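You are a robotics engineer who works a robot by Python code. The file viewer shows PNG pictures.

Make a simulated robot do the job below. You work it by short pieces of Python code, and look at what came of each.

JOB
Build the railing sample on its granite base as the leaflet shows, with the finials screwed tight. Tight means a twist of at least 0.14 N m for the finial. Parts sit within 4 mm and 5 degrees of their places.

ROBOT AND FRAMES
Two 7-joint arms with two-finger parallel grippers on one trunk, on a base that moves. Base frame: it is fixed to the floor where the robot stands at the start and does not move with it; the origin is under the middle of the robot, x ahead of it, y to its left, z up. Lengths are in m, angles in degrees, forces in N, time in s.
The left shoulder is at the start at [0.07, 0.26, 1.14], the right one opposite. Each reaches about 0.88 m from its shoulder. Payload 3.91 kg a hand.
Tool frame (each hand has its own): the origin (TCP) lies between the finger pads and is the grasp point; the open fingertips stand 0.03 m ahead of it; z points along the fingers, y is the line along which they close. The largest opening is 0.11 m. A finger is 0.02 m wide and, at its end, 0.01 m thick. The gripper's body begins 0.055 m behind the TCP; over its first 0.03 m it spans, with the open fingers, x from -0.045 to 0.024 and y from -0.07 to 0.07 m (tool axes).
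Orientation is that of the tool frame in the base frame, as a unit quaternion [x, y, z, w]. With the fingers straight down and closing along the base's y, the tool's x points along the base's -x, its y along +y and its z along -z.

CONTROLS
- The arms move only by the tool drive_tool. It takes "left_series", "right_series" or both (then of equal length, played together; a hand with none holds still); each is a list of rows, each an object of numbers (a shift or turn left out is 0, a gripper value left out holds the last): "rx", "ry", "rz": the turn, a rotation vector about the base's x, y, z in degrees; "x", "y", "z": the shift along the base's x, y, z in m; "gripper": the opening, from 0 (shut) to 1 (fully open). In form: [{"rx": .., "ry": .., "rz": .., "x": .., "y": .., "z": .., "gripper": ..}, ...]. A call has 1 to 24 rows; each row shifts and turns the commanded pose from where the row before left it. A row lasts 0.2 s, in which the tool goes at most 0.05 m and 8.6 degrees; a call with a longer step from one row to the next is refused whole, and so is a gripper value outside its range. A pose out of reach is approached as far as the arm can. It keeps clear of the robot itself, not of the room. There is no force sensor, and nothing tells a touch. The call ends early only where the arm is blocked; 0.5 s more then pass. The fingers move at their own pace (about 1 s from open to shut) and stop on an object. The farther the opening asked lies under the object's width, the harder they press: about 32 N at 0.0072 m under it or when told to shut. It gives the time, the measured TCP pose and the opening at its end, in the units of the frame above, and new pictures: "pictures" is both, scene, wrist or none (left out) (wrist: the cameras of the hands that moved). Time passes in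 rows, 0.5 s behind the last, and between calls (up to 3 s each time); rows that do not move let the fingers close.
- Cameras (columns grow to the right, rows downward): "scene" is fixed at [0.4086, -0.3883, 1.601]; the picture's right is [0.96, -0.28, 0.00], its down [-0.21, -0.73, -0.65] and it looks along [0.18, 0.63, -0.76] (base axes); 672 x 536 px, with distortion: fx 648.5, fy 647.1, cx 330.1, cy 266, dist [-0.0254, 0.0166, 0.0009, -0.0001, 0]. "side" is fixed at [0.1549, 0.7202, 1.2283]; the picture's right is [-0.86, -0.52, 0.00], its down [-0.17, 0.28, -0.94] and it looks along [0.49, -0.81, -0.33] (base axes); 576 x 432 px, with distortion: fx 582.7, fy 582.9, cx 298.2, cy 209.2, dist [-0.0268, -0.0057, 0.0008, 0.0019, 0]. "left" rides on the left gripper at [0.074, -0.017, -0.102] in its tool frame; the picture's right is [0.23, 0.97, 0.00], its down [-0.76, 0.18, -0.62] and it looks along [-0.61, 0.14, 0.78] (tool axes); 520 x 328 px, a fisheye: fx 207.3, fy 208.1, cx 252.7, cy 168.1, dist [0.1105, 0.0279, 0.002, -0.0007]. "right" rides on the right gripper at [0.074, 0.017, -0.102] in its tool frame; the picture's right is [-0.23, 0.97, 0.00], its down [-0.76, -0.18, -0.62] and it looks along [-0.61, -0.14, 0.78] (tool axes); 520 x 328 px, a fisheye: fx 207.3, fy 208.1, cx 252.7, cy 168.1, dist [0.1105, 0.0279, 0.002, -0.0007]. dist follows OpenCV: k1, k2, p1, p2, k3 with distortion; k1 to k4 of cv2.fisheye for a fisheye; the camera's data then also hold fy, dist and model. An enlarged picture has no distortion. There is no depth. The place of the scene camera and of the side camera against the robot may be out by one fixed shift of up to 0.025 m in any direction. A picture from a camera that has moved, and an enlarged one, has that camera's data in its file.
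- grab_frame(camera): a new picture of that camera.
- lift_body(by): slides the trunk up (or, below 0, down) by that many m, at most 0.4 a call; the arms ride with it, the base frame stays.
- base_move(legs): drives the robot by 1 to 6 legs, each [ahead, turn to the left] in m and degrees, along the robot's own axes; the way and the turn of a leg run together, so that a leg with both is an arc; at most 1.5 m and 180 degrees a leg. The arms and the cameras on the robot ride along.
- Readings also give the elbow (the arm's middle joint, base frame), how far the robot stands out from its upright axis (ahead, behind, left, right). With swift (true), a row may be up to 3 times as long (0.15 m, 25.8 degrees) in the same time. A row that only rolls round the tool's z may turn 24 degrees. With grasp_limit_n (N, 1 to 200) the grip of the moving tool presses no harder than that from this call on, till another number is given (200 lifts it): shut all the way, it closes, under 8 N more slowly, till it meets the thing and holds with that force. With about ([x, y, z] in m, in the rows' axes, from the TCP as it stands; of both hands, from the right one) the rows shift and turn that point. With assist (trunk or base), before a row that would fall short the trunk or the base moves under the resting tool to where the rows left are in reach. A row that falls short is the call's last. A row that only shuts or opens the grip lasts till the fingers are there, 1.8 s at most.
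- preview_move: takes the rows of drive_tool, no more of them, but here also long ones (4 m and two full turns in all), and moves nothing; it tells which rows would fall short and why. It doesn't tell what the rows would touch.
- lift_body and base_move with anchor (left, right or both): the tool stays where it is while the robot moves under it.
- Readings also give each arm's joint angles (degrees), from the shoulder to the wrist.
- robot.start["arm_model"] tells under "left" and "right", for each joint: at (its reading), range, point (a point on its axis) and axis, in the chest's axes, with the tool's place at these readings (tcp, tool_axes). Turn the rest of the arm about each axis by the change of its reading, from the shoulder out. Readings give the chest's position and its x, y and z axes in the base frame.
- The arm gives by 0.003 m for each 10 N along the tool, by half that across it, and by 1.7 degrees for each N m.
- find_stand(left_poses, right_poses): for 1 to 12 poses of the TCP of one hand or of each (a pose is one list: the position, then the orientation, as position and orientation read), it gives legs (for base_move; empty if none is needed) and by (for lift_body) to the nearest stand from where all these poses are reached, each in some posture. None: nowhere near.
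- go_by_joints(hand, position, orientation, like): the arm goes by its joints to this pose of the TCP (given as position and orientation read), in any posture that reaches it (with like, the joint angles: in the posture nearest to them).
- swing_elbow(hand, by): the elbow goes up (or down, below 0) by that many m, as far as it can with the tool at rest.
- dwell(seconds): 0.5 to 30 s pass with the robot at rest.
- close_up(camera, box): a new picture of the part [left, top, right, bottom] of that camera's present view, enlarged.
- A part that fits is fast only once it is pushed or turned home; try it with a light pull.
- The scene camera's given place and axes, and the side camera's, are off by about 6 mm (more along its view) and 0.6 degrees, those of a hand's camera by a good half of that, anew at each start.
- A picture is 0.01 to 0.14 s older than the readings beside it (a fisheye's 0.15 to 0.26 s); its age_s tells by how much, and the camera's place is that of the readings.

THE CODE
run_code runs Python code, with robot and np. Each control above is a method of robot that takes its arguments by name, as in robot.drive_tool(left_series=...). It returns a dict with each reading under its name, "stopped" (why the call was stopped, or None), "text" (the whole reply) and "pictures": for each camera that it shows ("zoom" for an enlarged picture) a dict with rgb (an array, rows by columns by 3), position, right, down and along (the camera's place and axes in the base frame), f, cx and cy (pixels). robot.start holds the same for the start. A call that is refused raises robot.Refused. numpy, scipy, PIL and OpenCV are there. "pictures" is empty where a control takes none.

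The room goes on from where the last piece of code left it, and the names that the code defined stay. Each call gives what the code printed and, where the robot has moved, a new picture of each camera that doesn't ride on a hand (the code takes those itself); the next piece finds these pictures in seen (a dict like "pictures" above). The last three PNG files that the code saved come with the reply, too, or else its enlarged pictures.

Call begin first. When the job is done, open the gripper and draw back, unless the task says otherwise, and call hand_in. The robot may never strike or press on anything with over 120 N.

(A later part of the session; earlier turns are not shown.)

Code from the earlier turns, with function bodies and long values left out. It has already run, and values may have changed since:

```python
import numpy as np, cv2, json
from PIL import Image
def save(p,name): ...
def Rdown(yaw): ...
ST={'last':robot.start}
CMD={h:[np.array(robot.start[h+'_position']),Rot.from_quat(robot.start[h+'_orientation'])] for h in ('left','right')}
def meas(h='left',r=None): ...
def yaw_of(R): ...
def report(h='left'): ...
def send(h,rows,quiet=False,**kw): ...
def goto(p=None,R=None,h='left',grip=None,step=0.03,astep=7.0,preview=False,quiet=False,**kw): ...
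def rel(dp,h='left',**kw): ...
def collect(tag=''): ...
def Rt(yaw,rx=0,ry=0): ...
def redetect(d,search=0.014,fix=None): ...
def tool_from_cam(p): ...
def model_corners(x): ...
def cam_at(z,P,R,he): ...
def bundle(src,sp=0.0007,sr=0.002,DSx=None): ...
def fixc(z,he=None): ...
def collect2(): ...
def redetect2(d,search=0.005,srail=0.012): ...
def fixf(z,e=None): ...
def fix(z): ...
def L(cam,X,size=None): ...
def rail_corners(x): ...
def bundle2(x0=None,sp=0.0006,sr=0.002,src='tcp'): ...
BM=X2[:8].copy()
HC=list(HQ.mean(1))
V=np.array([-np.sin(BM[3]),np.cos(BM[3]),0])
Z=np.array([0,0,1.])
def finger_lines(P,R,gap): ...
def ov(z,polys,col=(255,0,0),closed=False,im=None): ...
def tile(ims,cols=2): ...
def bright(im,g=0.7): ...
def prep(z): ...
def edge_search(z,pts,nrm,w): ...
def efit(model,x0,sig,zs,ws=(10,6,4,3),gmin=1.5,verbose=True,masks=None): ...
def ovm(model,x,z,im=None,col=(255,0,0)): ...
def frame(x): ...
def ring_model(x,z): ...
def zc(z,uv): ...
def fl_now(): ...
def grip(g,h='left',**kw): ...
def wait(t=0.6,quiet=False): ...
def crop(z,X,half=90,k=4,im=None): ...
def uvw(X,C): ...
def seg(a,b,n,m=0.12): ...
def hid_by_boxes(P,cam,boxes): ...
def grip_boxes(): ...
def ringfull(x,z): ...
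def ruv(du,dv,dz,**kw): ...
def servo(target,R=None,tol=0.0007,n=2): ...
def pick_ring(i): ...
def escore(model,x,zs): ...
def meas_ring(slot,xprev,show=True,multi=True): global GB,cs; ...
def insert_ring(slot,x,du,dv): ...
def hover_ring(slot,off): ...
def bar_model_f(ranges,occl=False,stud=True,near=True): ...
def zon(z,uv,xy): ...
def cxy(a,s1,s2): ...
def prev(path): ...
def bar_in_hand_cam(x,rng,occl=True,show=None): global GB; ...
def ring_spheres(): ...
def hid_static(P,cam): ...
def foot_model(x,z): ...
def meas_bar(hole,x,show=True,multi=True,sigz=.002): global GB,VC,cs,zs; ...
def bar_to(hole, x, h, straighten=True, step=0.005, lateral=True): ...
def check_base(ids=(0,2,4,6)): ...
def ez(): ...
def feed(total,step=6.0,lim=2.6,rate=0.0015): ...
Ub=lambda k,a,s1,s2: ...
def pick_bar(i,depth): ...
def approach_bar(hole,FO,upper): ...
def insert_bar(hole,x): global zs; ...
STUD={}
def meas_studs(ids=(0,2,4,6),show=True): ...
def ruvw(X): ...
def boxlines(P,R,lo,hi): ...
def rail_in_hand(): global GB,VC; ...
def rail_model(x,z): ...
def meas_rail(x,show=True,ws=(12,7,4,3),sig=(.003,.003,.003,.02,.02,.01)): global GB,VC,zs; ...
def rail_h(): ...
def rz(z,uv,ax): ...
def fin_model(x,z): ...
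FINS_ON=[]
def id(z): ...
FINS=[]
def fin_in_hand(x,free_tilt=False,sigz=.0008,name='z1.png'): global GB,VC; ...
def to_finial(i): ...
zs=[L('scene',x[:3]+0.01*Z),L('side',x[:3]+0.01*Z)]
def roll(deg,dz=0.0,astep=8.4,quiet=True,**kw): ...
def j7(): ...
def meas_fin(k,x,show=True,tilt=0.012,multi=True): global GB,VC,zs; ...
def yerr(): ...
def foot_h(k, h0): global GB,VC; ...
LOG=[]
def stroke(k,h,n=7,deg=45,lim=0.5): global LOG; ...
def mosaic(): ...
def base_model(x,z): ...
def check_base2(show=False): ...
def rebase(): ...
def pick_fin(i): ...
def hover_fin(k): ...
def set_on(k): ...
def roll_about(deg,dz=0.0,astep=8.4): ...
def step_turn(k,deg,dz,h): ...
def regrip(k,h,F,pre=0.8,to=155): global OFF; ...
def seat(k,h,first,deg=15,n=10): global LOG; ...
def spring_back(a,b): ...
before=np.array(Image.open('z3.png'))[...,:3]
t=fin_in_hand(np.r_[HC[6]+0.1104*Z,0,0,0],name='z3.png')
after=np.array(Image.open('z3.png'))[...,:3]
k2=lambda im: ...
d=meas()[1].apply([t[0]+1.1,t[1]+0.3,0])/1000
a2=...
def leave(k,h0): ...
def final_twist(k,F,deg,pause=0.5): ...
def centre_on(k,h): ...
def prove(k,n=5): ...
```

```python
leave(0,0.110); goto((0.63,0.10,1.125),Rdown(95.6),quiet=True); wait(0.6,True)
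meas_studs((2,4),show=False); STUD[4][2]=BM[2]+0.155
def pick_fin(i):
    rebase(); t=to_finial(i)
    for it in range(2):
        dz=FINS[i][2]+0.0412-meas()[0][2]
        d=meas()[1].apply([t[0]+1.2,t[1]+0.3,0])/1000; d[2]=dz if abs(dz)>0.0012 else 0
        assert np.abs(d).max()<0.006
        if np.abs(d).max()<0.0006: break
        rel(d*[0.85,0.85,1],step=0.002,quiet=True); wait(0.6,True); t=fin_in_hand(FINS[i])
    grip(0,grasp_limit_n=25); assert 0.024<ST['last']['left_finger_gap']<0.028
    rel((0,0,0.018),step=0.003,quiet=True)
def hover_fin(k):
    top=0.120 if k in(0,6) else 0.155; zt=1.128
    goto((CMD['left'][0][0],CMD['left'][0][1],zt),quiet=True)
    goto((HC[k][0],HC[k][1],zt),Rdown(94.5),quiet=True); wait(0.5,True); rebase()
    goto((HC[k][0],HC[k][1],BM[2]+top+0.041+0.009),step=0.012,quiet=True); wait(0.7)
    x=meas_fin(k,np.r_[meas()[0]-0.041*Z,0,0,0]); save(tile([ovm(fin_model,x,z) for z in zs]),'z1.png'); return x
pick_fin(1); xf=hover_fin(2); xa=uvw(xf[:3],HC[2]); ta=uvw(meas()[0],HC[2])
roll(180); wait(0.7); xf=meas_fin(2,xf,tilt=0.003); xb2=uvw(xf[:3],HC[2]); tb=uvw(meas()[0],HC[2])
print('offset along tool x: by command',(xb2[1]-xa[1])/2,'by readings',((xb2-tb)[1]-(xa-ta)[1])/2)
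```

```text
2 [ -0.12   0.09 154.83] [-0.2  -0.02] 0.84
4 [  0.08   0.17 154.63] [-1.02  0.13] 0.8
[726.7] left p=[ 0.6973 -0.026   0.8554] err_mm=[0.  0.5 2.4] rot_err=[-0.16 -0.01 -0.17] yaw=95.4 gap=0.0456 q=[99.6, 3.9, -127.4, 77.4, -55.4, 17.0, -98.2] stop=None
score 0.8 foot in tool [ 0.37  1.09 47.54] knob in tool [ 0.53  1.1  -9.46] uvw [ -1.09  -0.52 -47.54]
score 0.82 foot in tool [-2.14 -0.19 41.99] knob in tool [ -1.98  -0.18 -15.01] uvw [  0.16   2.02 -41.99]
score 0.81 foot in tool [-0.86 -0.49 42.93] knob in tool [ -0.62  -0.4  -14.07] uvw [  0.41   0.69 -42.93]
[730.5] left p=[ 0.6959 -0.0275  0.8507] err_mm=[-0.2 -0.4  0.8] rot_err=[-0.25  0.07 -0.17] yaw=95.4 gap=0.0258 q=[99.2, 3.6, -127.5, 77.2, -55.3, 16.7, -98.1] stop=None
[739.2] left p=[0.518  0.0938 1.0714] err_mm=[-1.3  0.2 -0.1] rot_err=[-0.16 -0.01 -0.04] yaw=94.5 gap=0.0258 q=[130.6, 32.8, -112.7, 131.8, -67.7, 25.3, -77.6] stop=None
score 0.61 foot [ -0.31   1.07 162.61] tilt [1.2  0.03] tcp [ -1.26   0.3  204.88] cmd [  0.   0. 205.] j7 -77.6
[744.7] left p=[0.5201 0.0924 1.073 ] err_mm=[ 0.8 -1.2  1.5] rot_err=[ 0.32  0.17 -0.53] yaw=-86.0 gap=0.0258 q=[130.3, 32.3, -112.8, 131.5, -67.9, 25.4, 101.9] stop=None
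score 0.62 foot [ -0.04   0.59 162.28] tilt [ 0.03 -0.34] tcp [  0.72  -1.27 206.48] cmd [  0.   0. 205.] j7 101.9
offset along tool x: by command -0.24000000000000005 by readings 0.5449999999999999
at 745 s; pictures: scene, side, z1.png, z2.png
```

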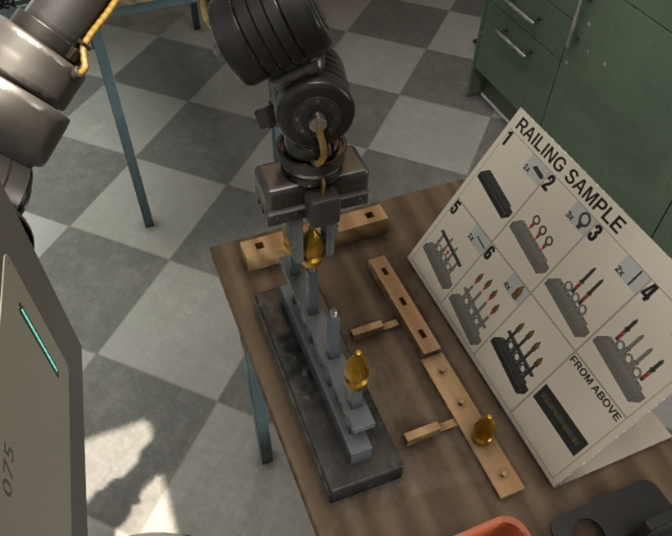

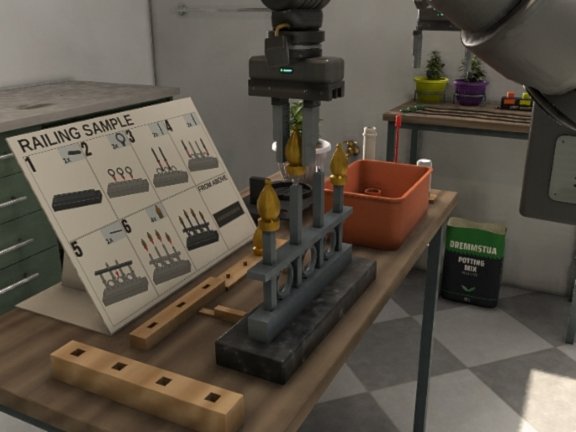

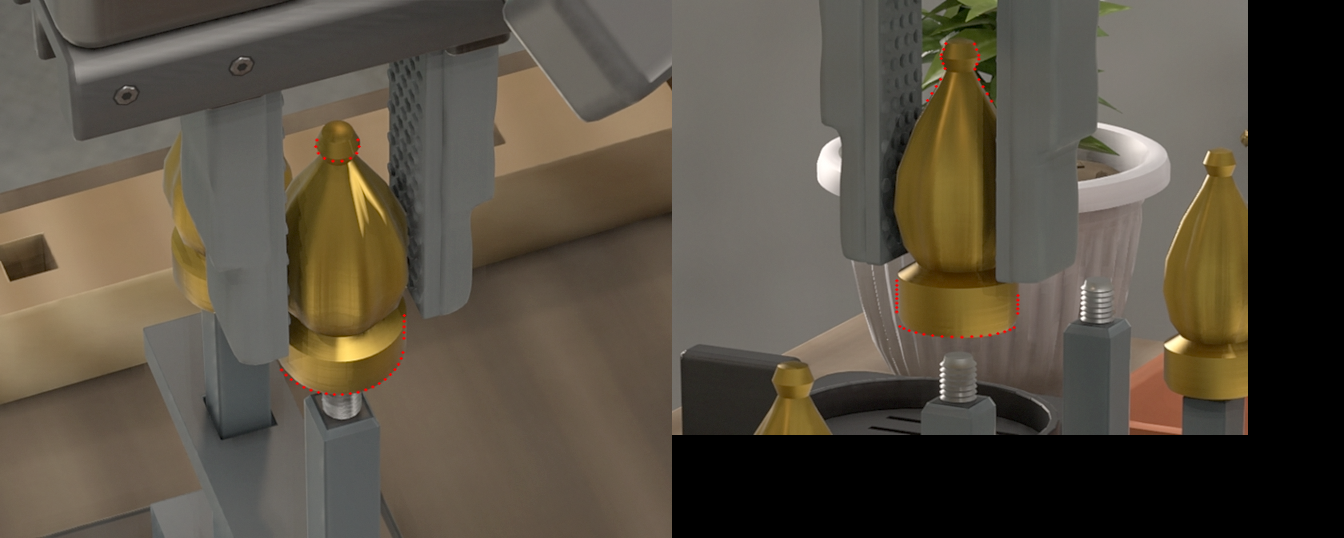

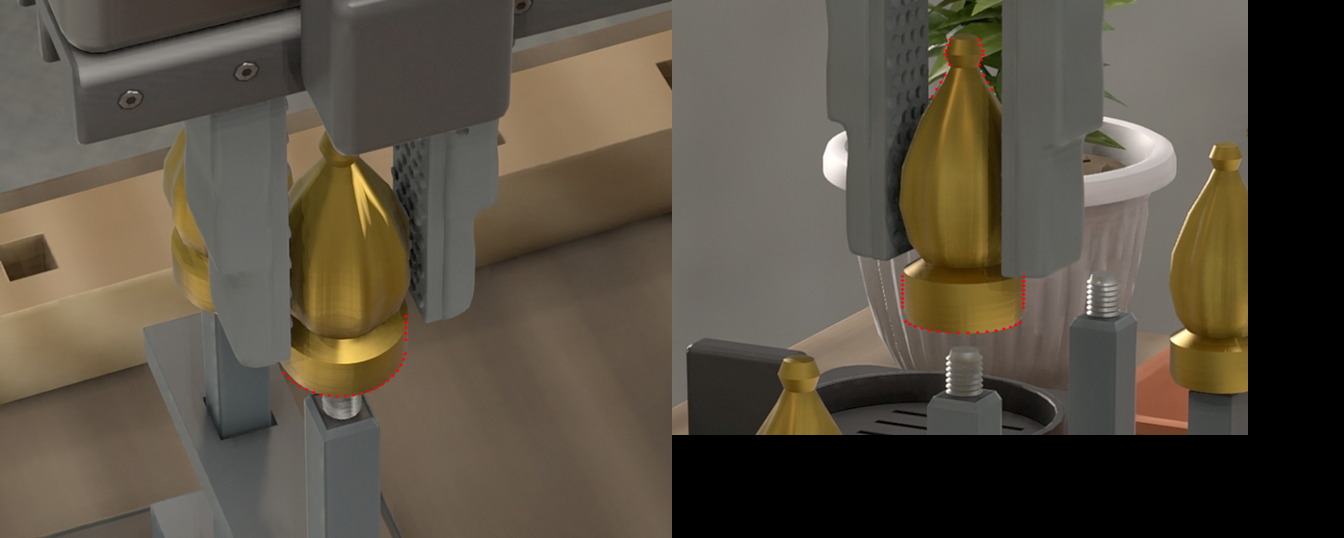

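```python
def set_on(k,x):
    top=120 if k in(0,6) else 155; s=uvw(STUD[k][:3],HC[k]); s[2]=0; s[1]+=0.3
    for it in range(3):
        f=uvw(x[:3],HC[k])-s; assert np.abs(f[:2]).max()<4
        if it>0 and np.abs(f[:2]).max()<0.65: break
        ruv(-f[0]*0.85,-f[1]*0.85,-(f[2]-top-3),step=0.0015,quiet=True); wait(0.5,True); x[:3]=HC[k]+(top+3)/1000*Z
        x=meas_fin(k,x,False,tilt=0.003)
    h=uvw(x[:3],HC[k])[2]; e0=ez(); goal=top-4.4; total=h-goal+2.0; n=4
    for it in range(n):
        ruv(0,0,-total/n,step=0.0011,quiet=True); wait(0.5,True); h,z,y=foot_h(k,max(h-total/n,goal)); print('   foot',h,'lag',round(ez()-e0,1))
        if ez()-e0>4: break
    x[2]=BM[2]+h/1000; meas_fin(k,x,True,tilt=0.003,multi=False)
    return h
h=set_on(2,xf); assert h<151.6
OFF=np.zeros(3); send('left',[dict(gripper=0.)],quiet=True,grasp_limit_n=20)
h,tight=stroke(2,h,n=5,deg=51,lim=0.75); TOT=255
```

```text
score 0.68 foot [ -0.47   0.71 158.21] tilt [ 0.04 -0.28] tcp [ -0.56   0.34 199.18] cmd [ -0.07  -0.17 200.72] j7 102.6
   foot 155.19 lag 1.5
   foot 153.38 lag 0.7
   foot 150.71 lag 1.3
   foot 150.51 lag 3.7
score 0.66 foot [ -0.24   0.22 150.69] tilt [-0.04 -0.47] tcp [ -0.1   -1.4  193.28] cmd [ -0.07  -0.17 191.11] j7 102.9
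j7    51.9 foot 150.32 err [ 1.77 -0.07  1.84] yawlag 0.04 gap 0.0261
j7     1.0 foot 150.30 err [-0.56 -0.38  2.22] yawlag -0.18 gap 0.0261
j7   -49.9 foot 150.16 err [-1.15 -0.24  2.2 ] yawlag -0.17 gap 0.0261
j7  -101.3 foot 149.90 err [-0.65 -0.18  2.28] yawlag -0.13 gap 0.0261
j7  -152.5 foot 149.58 err [-0.55 -0.18  2.25] yawlag -0.39 gap 0.0261
at 764 s; pictures: scene, side, z1.png, z2.png
```

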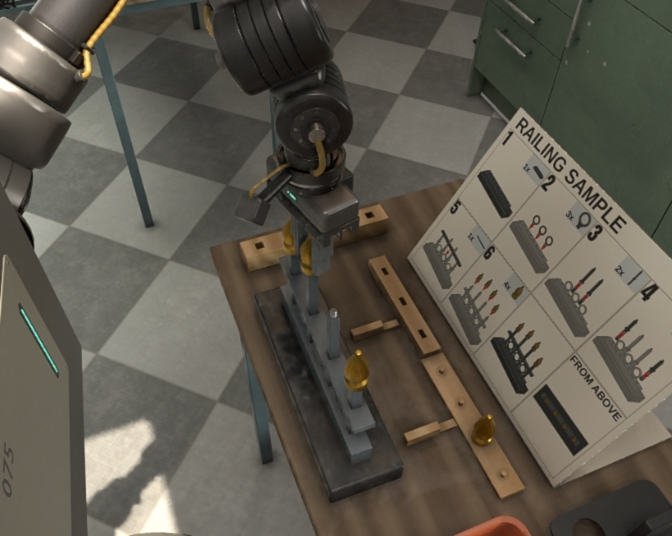

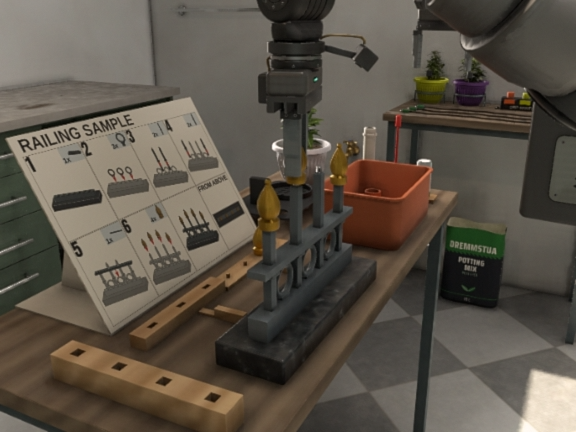

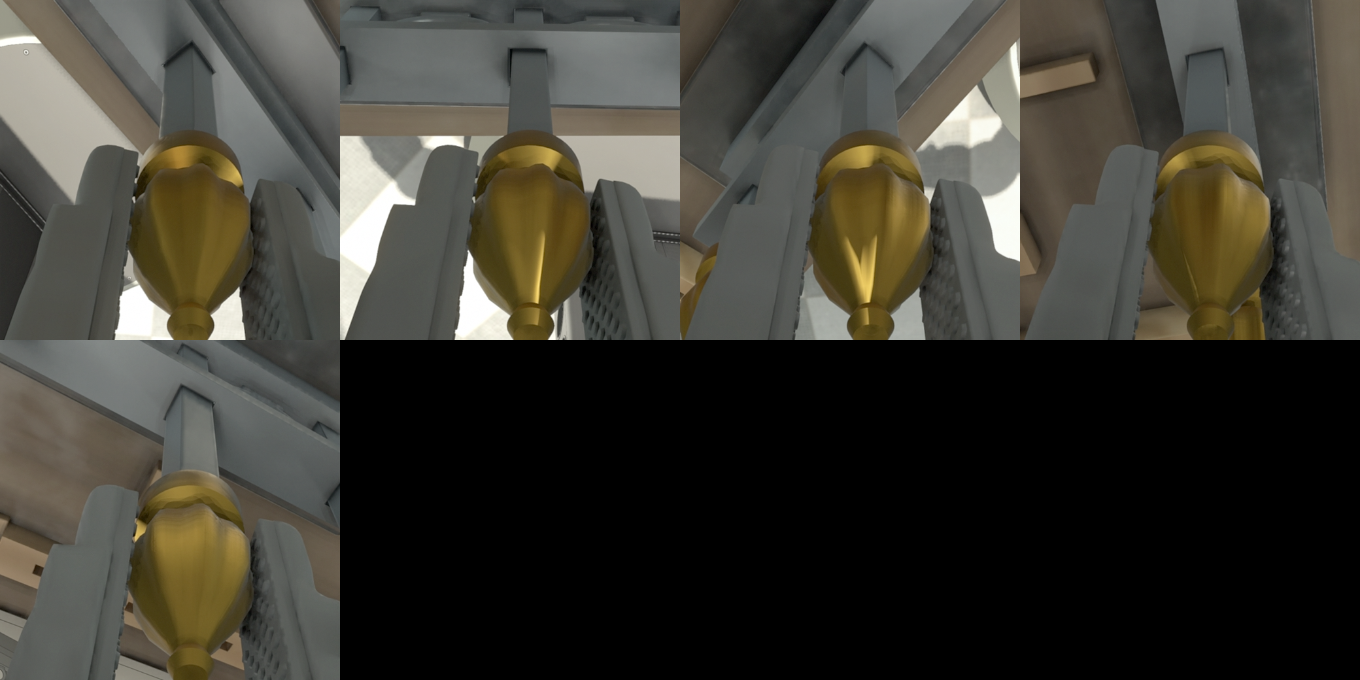

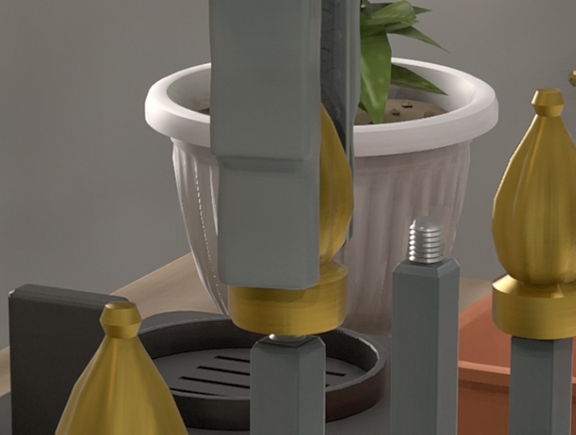

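```python
for s_ in range(3):
    regrip(2,h,18); h,tight=stroke(2,h,n=3,deg=105,lim=0.75); TOT+=105*len(LOG)
    if tight: break
print(TOT)
regrip(2,h,20,pre=0.5); h=seat(2,h,max(0,1410-TOT),deg=15,n=5)
```

```text
score 0.68 foot in tool [-0.57  0.3  42.11] knob in tool [ -0.3    0.47 -14.89] uvw [  0.54   0.17 -42.11]
score 0.68 foot in tool [-1.56 -0.56 44.2 ] knob in tool [ -1.42  -0.48 -12.8 ] uvw [  0.99  -1.17 -44.2 ]
regrip: tcp [ -1.57   0.23 192.28] free err [-1.17 -0.05  0.25] yaw -0.74 gap 0.0257 j7 162.5
j7    57.8 foot 149.18 err [ 0.15 -1.16  0.82] yawlag -0.37 gap 0.0257
j7   -47.5 foot 148.85 err [ 0.27 -0.87  0.88] yawlag -0.45 gap 0.0257
j7  -152.8 foot 148.36 err [-0.79 -0.38  1.05] yawlag -0.39 gap 0.0257
score 0.7 foot in tool [-1.58  0.06 44.92] knob in tool [ -1.36   0.01 -12.08] uvw [  1.23  -0.69 -44.93]
score 0.72 foot in tool [-1.2   0.26 40.88] knob in tool [ -1.     0.09 -16.12] uvw [  0.98  -0.41 -40.88]
regrip: tcp [  1.3   -0.31 187.98] free err [ 0.99 -1.02  1.27] yaw -0.27 gap 0.026 j7 162.6
j7    57.4 foot 148.20 err [ 1.42 -0.65  0.73] yawlag -0.47 gap 0.026
j7   -47.3 foot 147.56 err [ 1.16 -0.13  0.9 ] yawlag -0.29 gap 0.026
j7  -153.0 foot 147.18 err [ 1.75 -0.28  0.96] yawlag -0.50 gap 0.026
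score 0.66 foot in tool [-0.8   0.13 41.72] knob in tool [ -0.66   0.21 -15.28] uvw [  0.69  -0.19 -41.72]
regrip: tcp [  0.84   0.23 188.28] free err [ 0.23 -0.46  2.96] yaw -0.38 gap 0.0259 j7 162.5
j7    57.4 foot 147.00 err [ 0.65 -0.19  3.32] yawlag -0.47 gap 0.0259
j7   -47.6 foot 146.95 err [ 0.65 -0.19  3.29] yawlag -0.55 gap 0.0259
j7  -152.8 foot 146.89 err [ 0.32 -1.87  4.25] yawlag -0.74 gap 0.0259
1200
score 0.7 foot in tool [-0.81  0.16 43.26] knob in tool [ -0.61  -0.   -13.73] uvw [  0.59  -0.3  -43.27]
regrip: tcp [  0.02  -0.   187.18] free err [-0.04 -1.34  3.75] yaw -0.52 gap 0.0259 j7 162.4
j7   -47.3 foot 145.71 err [-0.7  -0.78  4.38] yawlag -0.45 gap 0.0259
j7   -62.4 foot 145.54 err [-0.59 -0.69  4.4 ] yawlag -0.54 gap 0.0259
j7   -77.6 foot 145.50 err [-0.64 -1.29  4.62] yawlag -0.45 gap 0.026
j7   -92.1 foot 145.55 err [-1.12 -0.95  4.94] yawlag -0.12 gap 0.0256
j7  -107.2 foot 145.48 err [-0.12 -1.03  5.66] yawlag -0.33 gap 0.026
j7  -122.6 foot 145.45 err [-0.09 -0.73  5.98] yawlag -0.57 gap 0.0257
at 865 s; pictures: scene, side, z3.png, z1.png, z2.png
```

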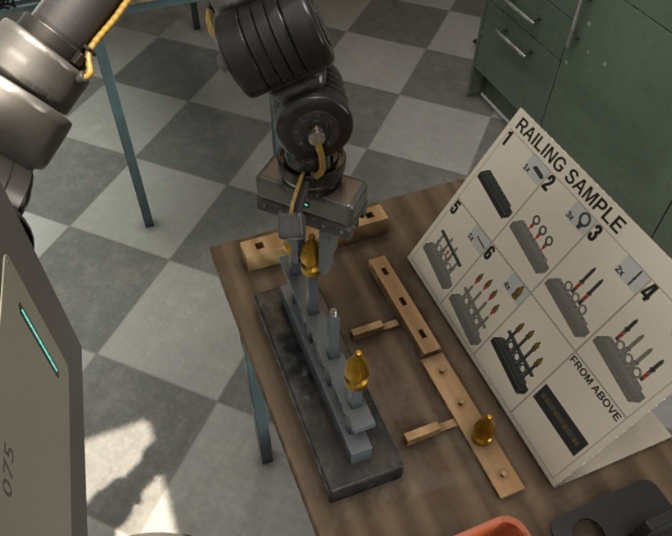

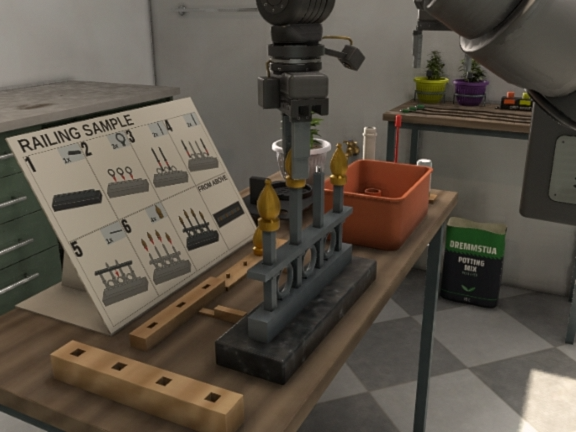

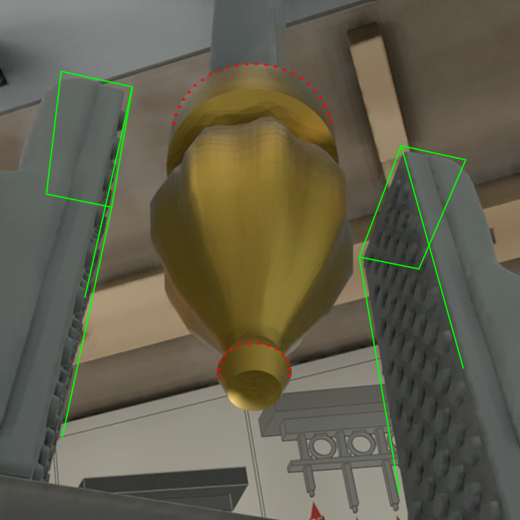

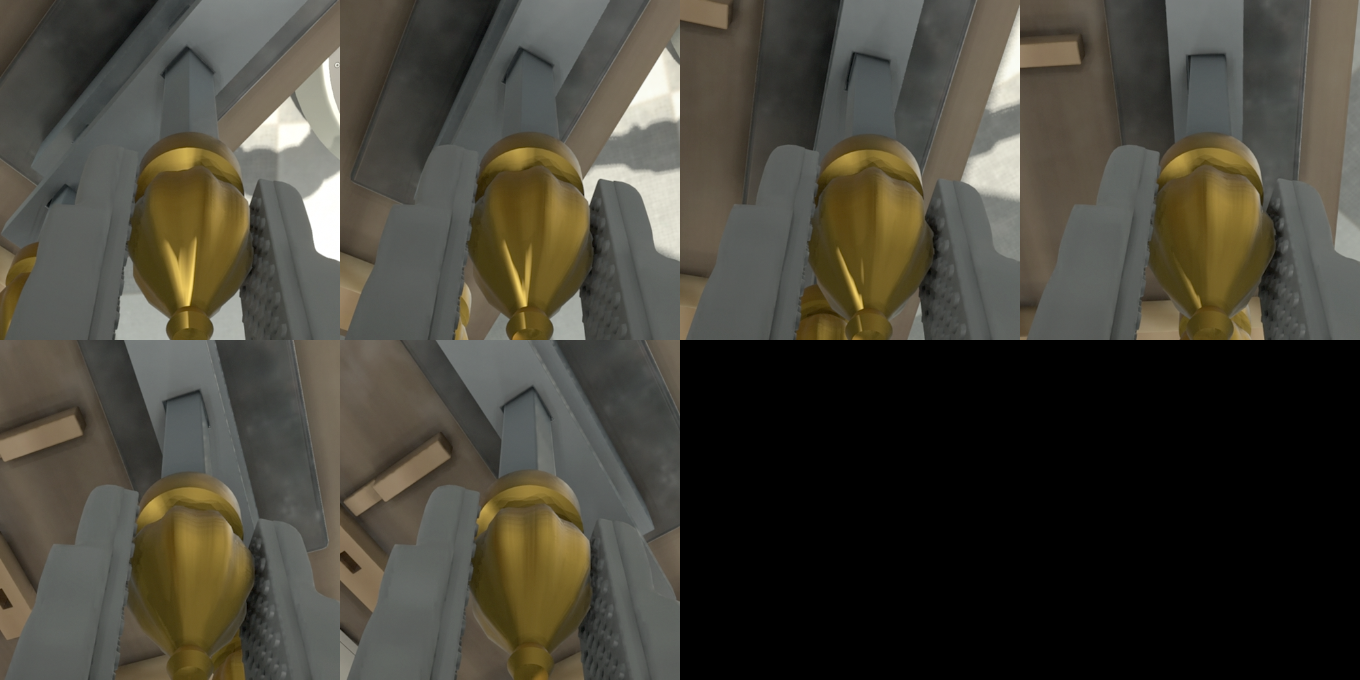

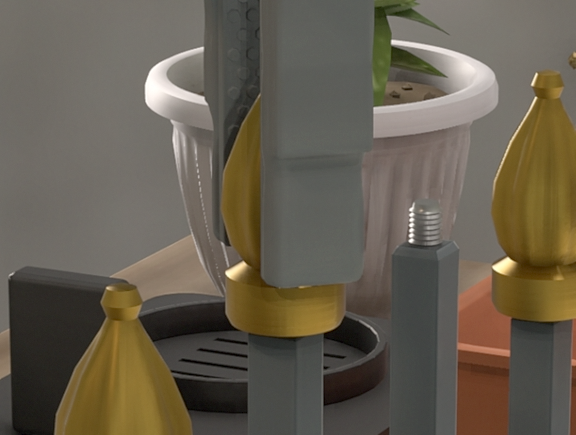

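```python
def tighten(k,h):
    ruv(0,0,0.5,quiet=True); send('left',[dict(gripper=0.36)],quiet=True); assert ST['last']['left_finger_gap']>0.036
    roll(45); wait(0.6,True); centre_on(k,h); print(prove(k))
tighten(2,145.5)
```

```text
score 0.7 foot in tool [-1.35  0.51 43.7 ] knob in tool [ -1.43   0.43 -13.3 ] uvw [ -0.43   1.41 -43.7 ]
score 0.69 foot in tool [-1.25  0.54 43.62] knob in tool [ -1.33   0.45 -13.38] uvw [ -0.45   1.32 -43.62]
gap 0.0257 readings: yaw lag -0.09->-0.58, j7 -84.0->-84.4; camera spring-back [-0.028  0.023 -0.528] shift [-0.7 -1.1 -0.2] (n 259, err 0.005) => twist 0.311 N m
[np.float64(0.31078166634435045)]
at 874 s; pictures: scene, side, z3.png
```

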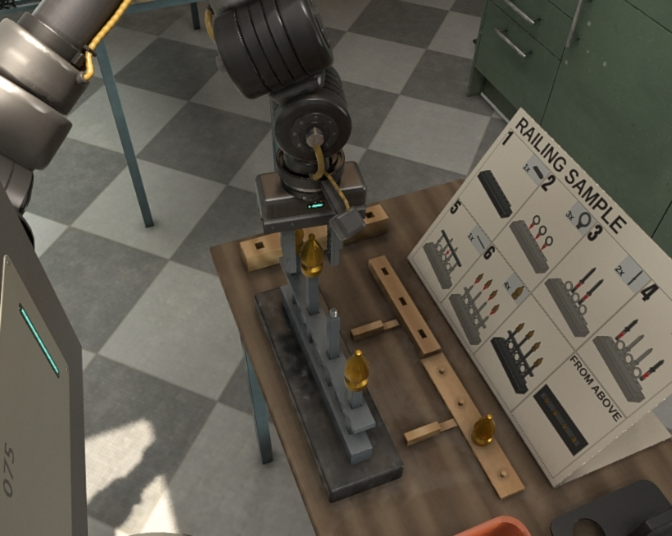

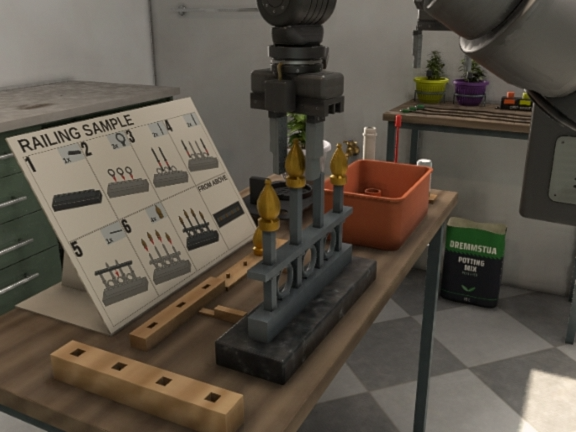

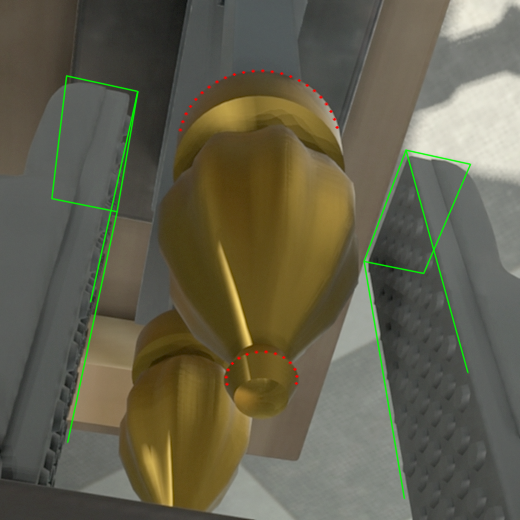

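```python
leave(2,0.145); goto((0.63,0.10,1.125),Rdown(95.6),quiet=True); wait(0.6,True)
meas_studs((4,),show=False); STUD[4][2]=BM[2]+0.155
pick_fin(2); xf=hover_fin(4); xa=uvw(xf[:3],HC[4]); ta=uvw(meas()[0],HC[4])
roll(180); wait(0.7); xf=meas_fin(4,xf,tilt=0.003); xb2=uvw(xf[:3],HC[4]); tb=uvw(meas()[0],HC[4])
print('offset along tool x: by command',(xb2[1]-xa[1])/2,'by readings',((xb2-tb)[1]-(xa-ta)[1])/2)
```

```text
4 [  0.18   0.67 154.14] [-1.53  0.35] 0.75
[885.3] left p=[ 0.7034 -0.0811  0.8539] err_mm=[ 0.6 -0.   0.9] rot_err=[-0.16 -0.01 -0.66] yaw=94.9 gap=0.0459 q=[98.3, -4.2, -127.7, 68.9, -55.9, 20.9, -97.6] stop=None
score 0.84 foot in tool [ 0.27  1.17 46.44] knob in tool [  0.43   1.18 -10.56] uvw [ -1.18  -0.4  -46.44]
score 0.84 foot in tool [-1.38  0.15 43.33] knob in tool [ -1.13   0.08 -13.67] uvw [ -0.1    1.19 -43.34]
[888.0] left p=[ 0.7023 -0.0819  0.8499] err_mm=[ 0.6  0.5 -0.2] rot_err=[-0.25  0.07 -0.82] yaw=94.8 gap=0.026 q=[97.9, -4.6, -127.9, 68.4, -55.8, 20.8, -97.7] stop=None
[896.5] left p=[0.5253 0.0223 1.0739] err_mm=[0.2 0.3 2.4] rot_err=[-0.23 -0.25 -0.61] yaw=93.9 gap=0.026 q=[126.8, 22.4, -107.0, 126.7, -67.4, 25.5, -71.0] stop=None
score 0.56 foot [ -0.24   1.98 165.35] tilt [0.94 0.17] tcp [  0.21   0.25 207.38] cmd [ -0.   0. 205.] j7 -71.0
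[902.1] left p=[0.5254 0.0231 1.0712] err_mm=[ 0.3  1.1 -0.3] rot_err=[ 0.32  0.01 -0.69] yaw=-86.2 gap=0.026 q=[124.0, 22.7, -103.3, 126.2, -71.5, 25.4, 108.4] stop=None
score 0.69 foot [  0.34  -0.15 164.5 ] tilt [-3.4  -2.08] tcp [  0.38   1.04 204.68] cmd [ -0.   0. 205.] j7 108.4
offset along tool x: by command -1.065 by readings -1.46
at 902 s; pictures: scene, side, z1.png, z2.png
```

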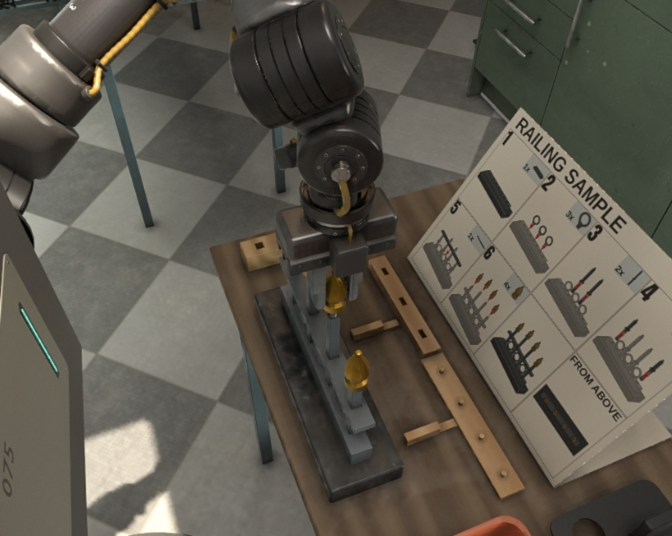

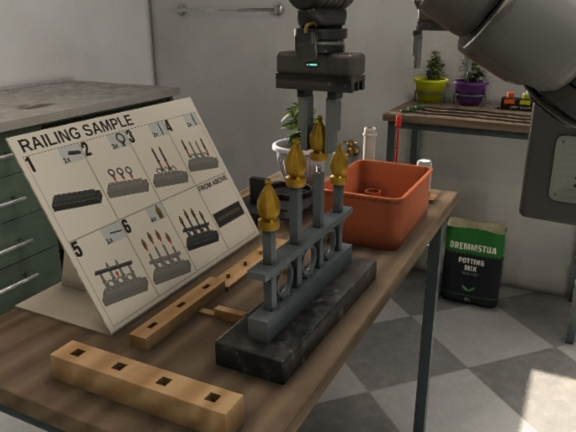

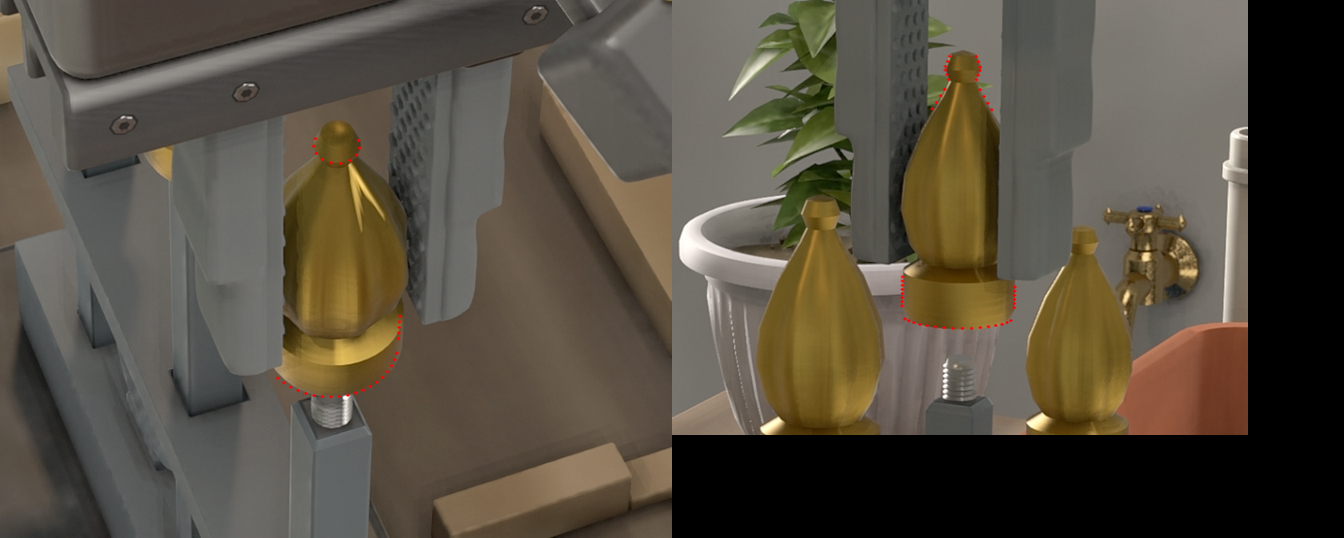

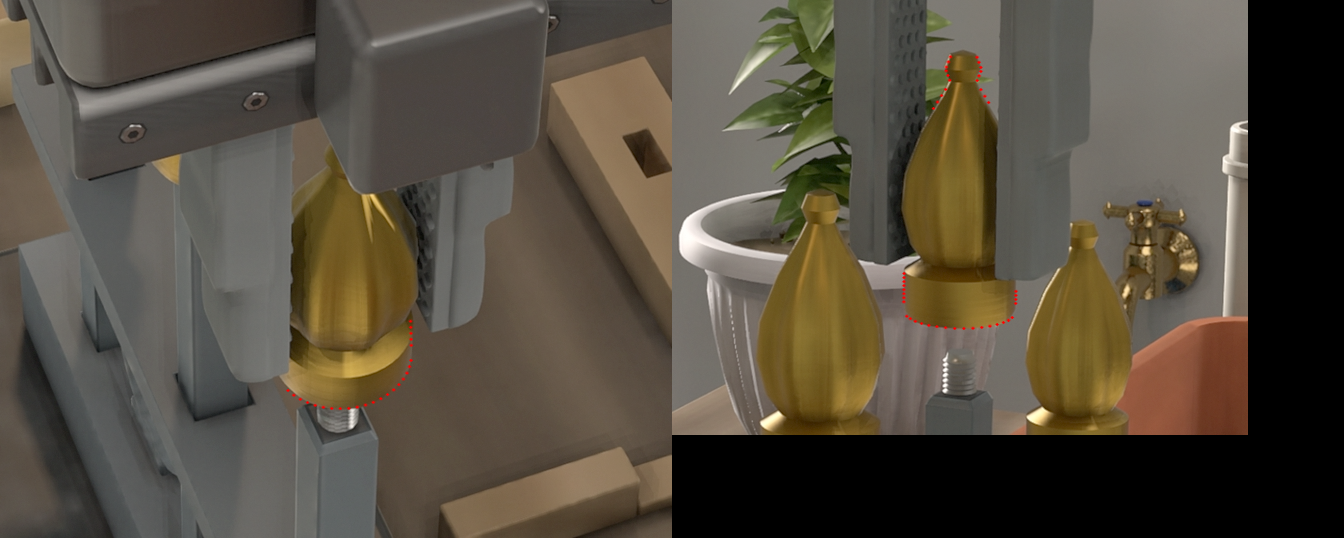

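```python
STUD[4][:3]=HC[4]+0.155*Z+0.0002*V
_mf=meas_fin
def meas_fin(k,x,show=True,tilt=0.012,multi=True): return _mf(k,x,show,0 if tilt==0.003 else tilt,multi)
xf=meas_fin(4,xf,False,tilt=0.003)
h=set_on(4,xf); assert h<151.6
OFF=np.array([-0.0011,0,0]); send('left',[dict(gripper=0.)],quiet=True,grasp_limit_n=20)
h,tight=stroke(4,h,n=5,deg=52,lim=0.3); TOT=52*len(LOG)
```

```text
score 0.58 foot [ -0.05   0.69 164.  ] tilt [0. 0.] tcp [  0.38   1.04 204.68] cmd [ -0.   0. 205.] j7 108.4
score 0.56 foot [ -0.35   0.62 158.75] tilt [0. 0.] tcp [ -0.56  -0.59 201.38] cmd [  0.04  -0.16 199.  ] j7 108.7
   foot 154.26 lag -1.8
   foot 151.86 lag -2.5
   foot 150.07 lag -1.5
   foot 150.2 lag 1.1
score 0.54 foot [ -0.72   0.84 150.75] tilt [0. 0.] tcp [  0.84   0.5  192.28] cmd [  0.04  -0.16 188.85] j7 108.9
j7    57.3 foot 150.49 err [0.16 0.26 3.01] yawlag -0.56 gap 0.0262
j7     5.1 foot 150.44 err [-0.18  0.72  3.69] yawlag -0.83 gap 0.0262
j7   -46.8 foot 150.23 err [-0.18  1.21  3.67] yawlag -0.92 gap 0.0262
j7   -98.5 foot 150.04 err [0.24 0.61 3.05] yawlag -0.58 gap 0.0262
j7  -150.8 foot 149.64 err [-0.41  0.93  2.83] yawlag -0.83 gap 0.0262
at 921 s; pictures: scene, side, z1.png, z2.png
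```

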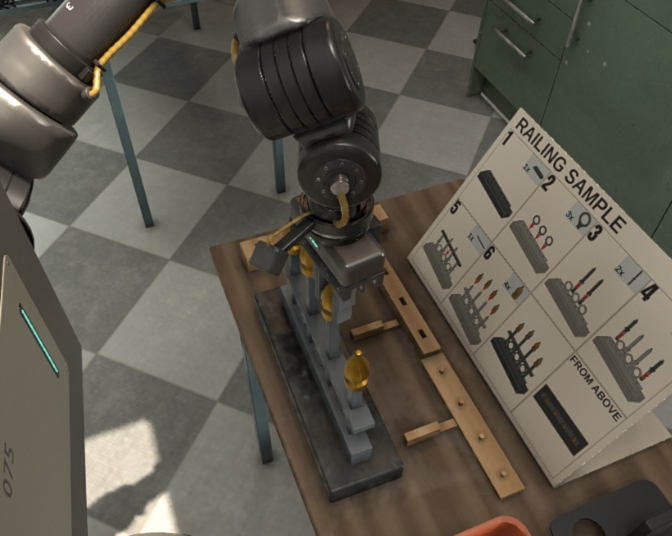

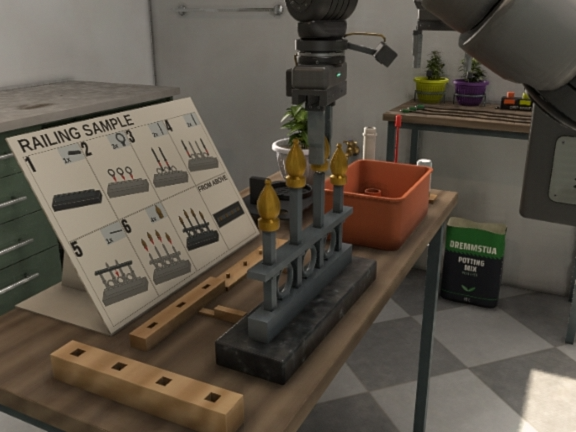

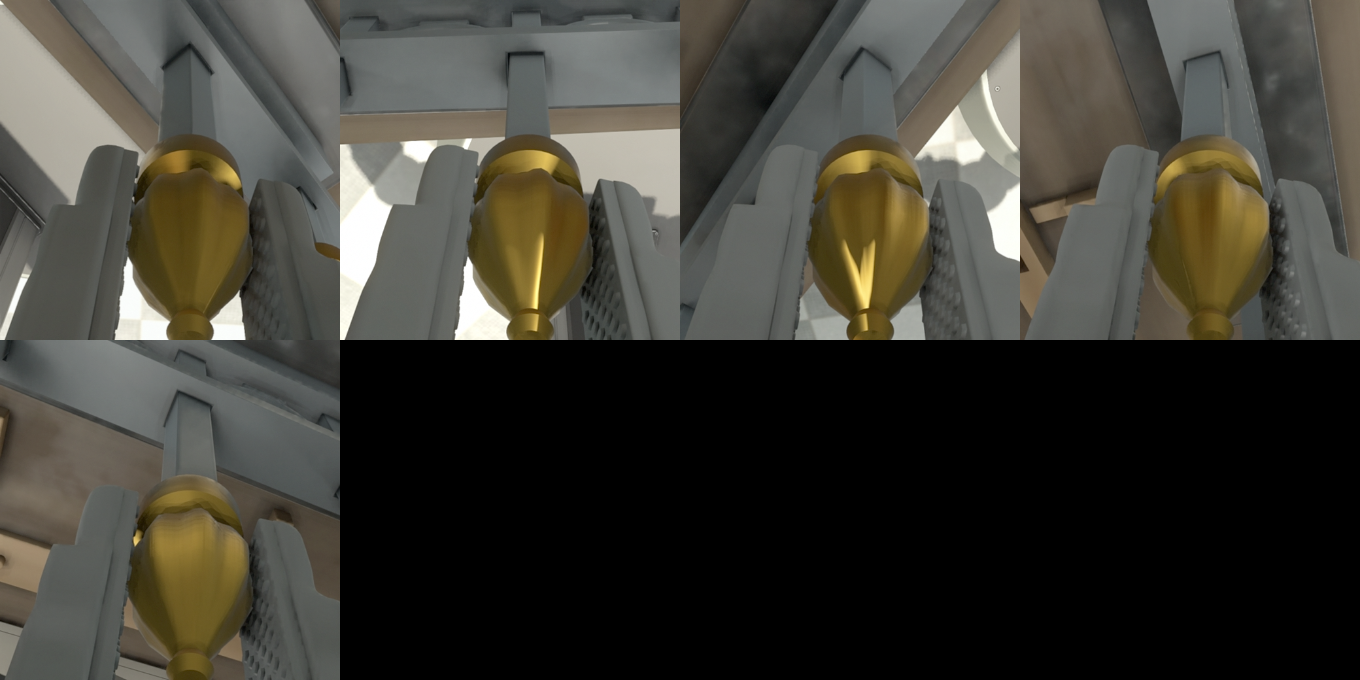

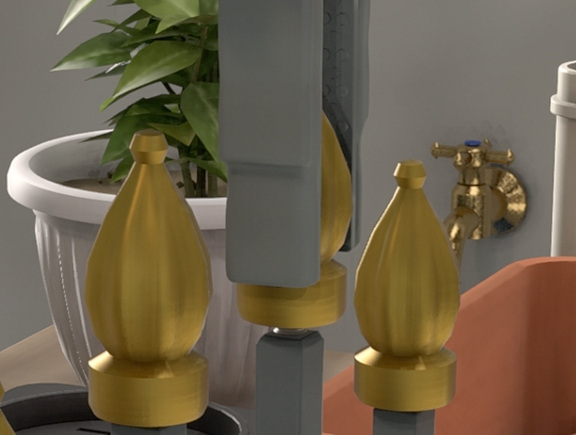

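```python
for s_ in range(3):
    regrip(4,h,18); h,tight=stroke(4,h,n=3,deg=105,lim=0.3); TOT+=105*len(LOG)
    if tight: break
print(TOT)
regrip(4,h,20,pre=0.5); h=seat(4,h,max(0,1410-TOT),deg=15,n=5)
```

```text
score 0.76 foot in tool [-0.22  1.32 41.71] knob in tool [ -0.04   1.18 -15.29] uvw [  1.22   0.1  -41.71]
score 0.76 foot in tool [-2.06 -0.09 43.01] knob in tool [ -1.88  -0.24 -13.99] uvw [  0.1   -1.93 -43.02]
regrip: tcp [  0.13  -1.95 190.58] free err [0.29 1.3  1.57] yaw -0.94 gap 0.0262 j7 118.8
j7    14.3 foot 149.46 err [-0.44 -0.25  1.33] yawlag -0.88 gap 0.0262
j7   -90.8 foot 149.36 err [ 0.07 -0.19  1.7 ] yawlag -0.76 gap 0.0262
score 0.76 foot in tool [ 0.1  -0.47 44.15] knob in tool [  0.32  -0.33 -12.85] uvw [ -0.44   0.1  -44.15]
score 0.75 foot in tool [-1.12 -0.52 44.02] knob in tool [ -0.9   -0.38 -12.98] uvw [  0.01  -1.04 -44.03]
regrip: tcp [ -0.16  -0.62 192.08] free err [ 0.35 -0.1   2.9 ] yaw -0.99 gap 0.0255 j7 133.9
j7    28.8 foot 148.43 err [1.46 1.22 3.36] yawlag -1.06 gap 0.0255
j7   -76.0 foot 148.04 err [1.34 0.93 3.33] yawlag -0.96 gap 0.0255
score 0.78 foot in tool [-1.88 -0.49 45.58] knob in tool [ -1.62  -0.48 -11.42] uvw [  0.67  -1.61 -45.58]
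score 0.74 foot in tool [-0.91  0.45 41.75] knob in tool [ -0.61   0.57 -15.25] uvw [  0.85  -0.2  -41.75]
regrip: tcp [  1.16  -1.73 187.58] free err [0.28 0.47 4.27] yaw -1.17 gap 0.0263 j7 148.6
j7    43.4 foot 147.66 err [-0.17  1.11  5.53] yawlag -1.48 gap 0.0263
j7   -61.2 foot 147.62 err [-0.04  1.4   5.5 ] yawlag -1.26 gap 0.0263
890
score 0.78 foot in tool [-0.56 -0.16 41.92] knob in tool [ -0.24  -0.13 -15.07] uvw [ -0.09  -0.34 -41.93]
regrip: tcp [  0.85  -0.5  187.98] free err [0.8  0.63 4.1 ] yaw -1.18 gap 0.0263 j7 118.9
j7  -172.3 foot 146.71 err [-1.95  0.15  4.2 ] yawlag -135.40 gap 0.0263
at 998 s; pictures: scene, side, z3.png, z1.png, z2.png
```

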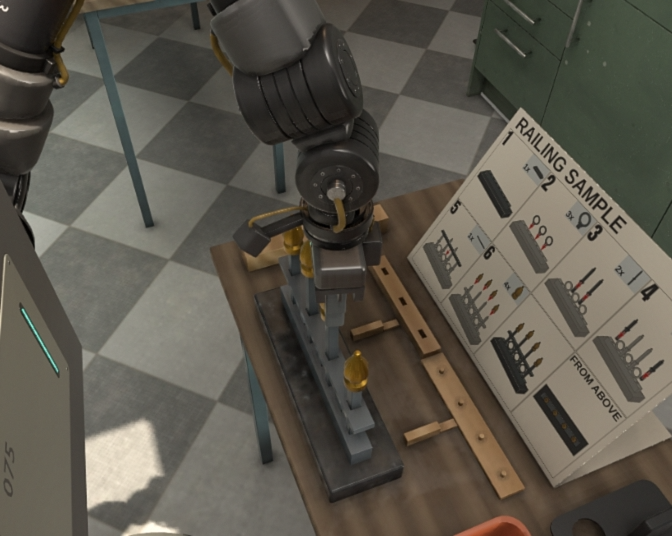

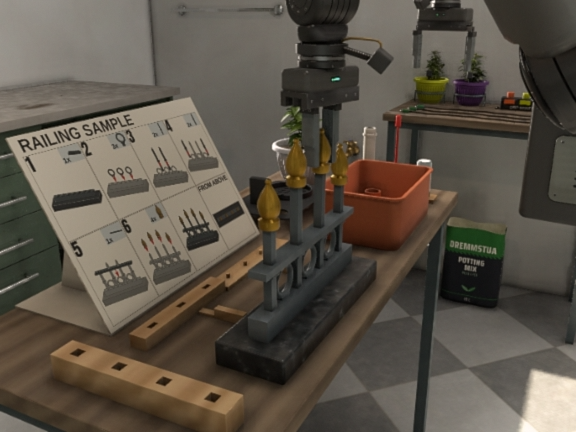

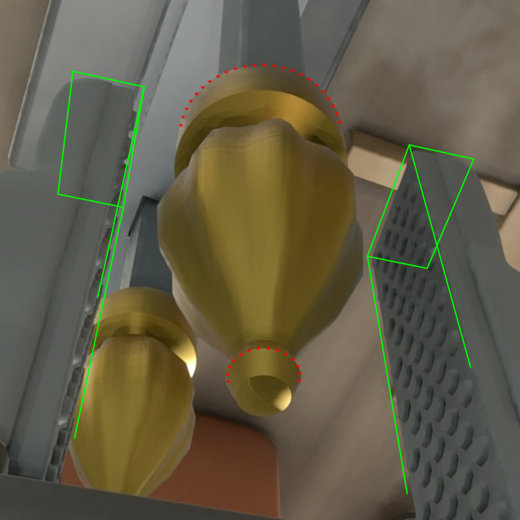

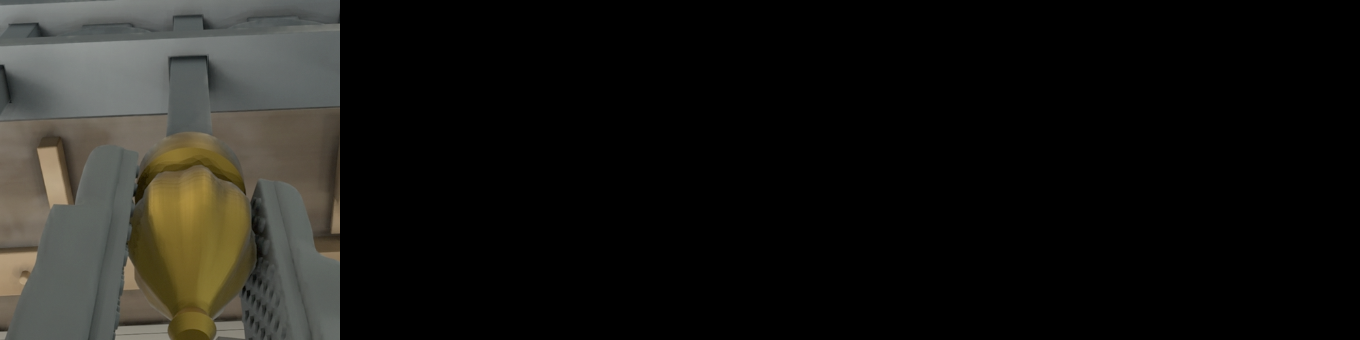

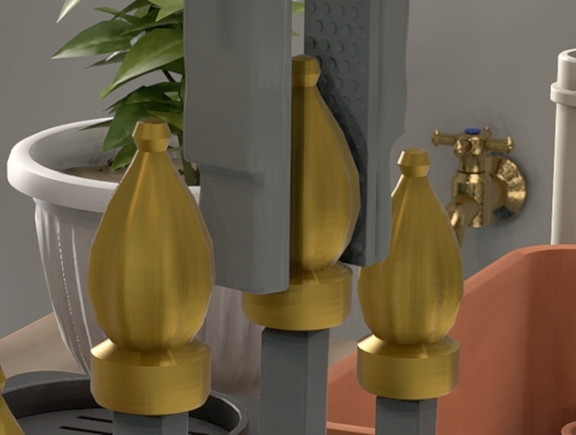

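```python
print(ST['last']['text'])
r=robot.drive_tool(left_series=[dict(gripper=0.36)]); ST['last']=r; print(r['text'])
wait(0.6,True); CMD['left']=list(meas()); report(); print(uvw(meas()[0],HC[4]),np.degrees((meas()[1]*Rdown(yaw_of(meas()[1])).inv()).as_rotvec()))
```

```text
clock: 997.6
left_position: [0.5234, 0.021, 1.0524]
left_orientation: [0.095, 0.996, 0.001, -0.002]
left_finger_gap: 0.0263
left_joint angles: [147.8, 4.1, -146.6, 127.8, -22.3, 24.8, -172.3]
left_elbow: [0.4111, 0.1485, 1.4961]
right_position: [0.5618, -0.6025, 1.1296]
right_orientation: [0.74, 0.673, 0.0, -0.002]
right_finger_gap: 0.11
right_joint angles: [148.7, 52.1, -141.4, 100.6, -84.5, 31.4, -140.8]
right_elbow: [0.3262, -0.6658, 1.3876]
trunk travel left (down, up): [-0.7, 0.24]
robot x, y, heading: [0.1159, -0.1168, -0.6]
stands out: [0.525, 0.284, 0.347, 0.63]
chest position: [0.1144, -0.1164, 1.1895]
chest axes: [[0.9999, -0.0124, -0.0004], [0.0124, 0.9999, -0.0001], [0.0004, 0.0, 1.0]]
clock: 999.1
left_position: [0.5247, 0.0207, 1.0538]
left_orientation: [0.095, 0.996, 0.001, -0.002]
left_finger_gap: 0.0392
left_joint angles: [147.8, 4.2, -146.6, 127.7, -22.4, 25.0, -172.5]
left_elbow: [0.4111, 0.1485, 1.4961]
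right_position: [0.5615, -0.6028, 1.1295]
right_orientation: [0.74, 0.673, 0.0, -0.002]
right_finger_gap: 0.11
right_joint angles: [148.7, 52.1, -141.4, 100.6, -84.5, 31.4, -140.8]
right_elbow: [0.3262, -0.6658, 1.3876]
left joints allow a turn about the tool's z of: [0.0, -340.0]
trunk travel left (down, up): [-0.7, 0.24]
robot x, y, heading: [0.1159, -0.1168, -0.6]
stands out: [0.525, 0.284, 0.347, 0.63]
chest position: [0.114, -0.1167, 1.1895]
chest axes: [[0.9999, -0.0124, -0.0001], [0.0124, 0.9999, 0.0002], [0.0001, -0.0002, 1.0]]
[999.7] left p=[0.5248 0.0207 1.0538] err_mm=[0. 0. 0.] rot_err=[0. 0. 0.] yaw=-10.9 gap=0.0392 q=[147.8, 4.2, -146.6, 127.7, -22.4, 25.0, -172.5] stop=None
[ -0.41  -1.3  187.28] [ 0.1358  0.2172 -0.0002]
at 1000 s; pictures: scene, side
```

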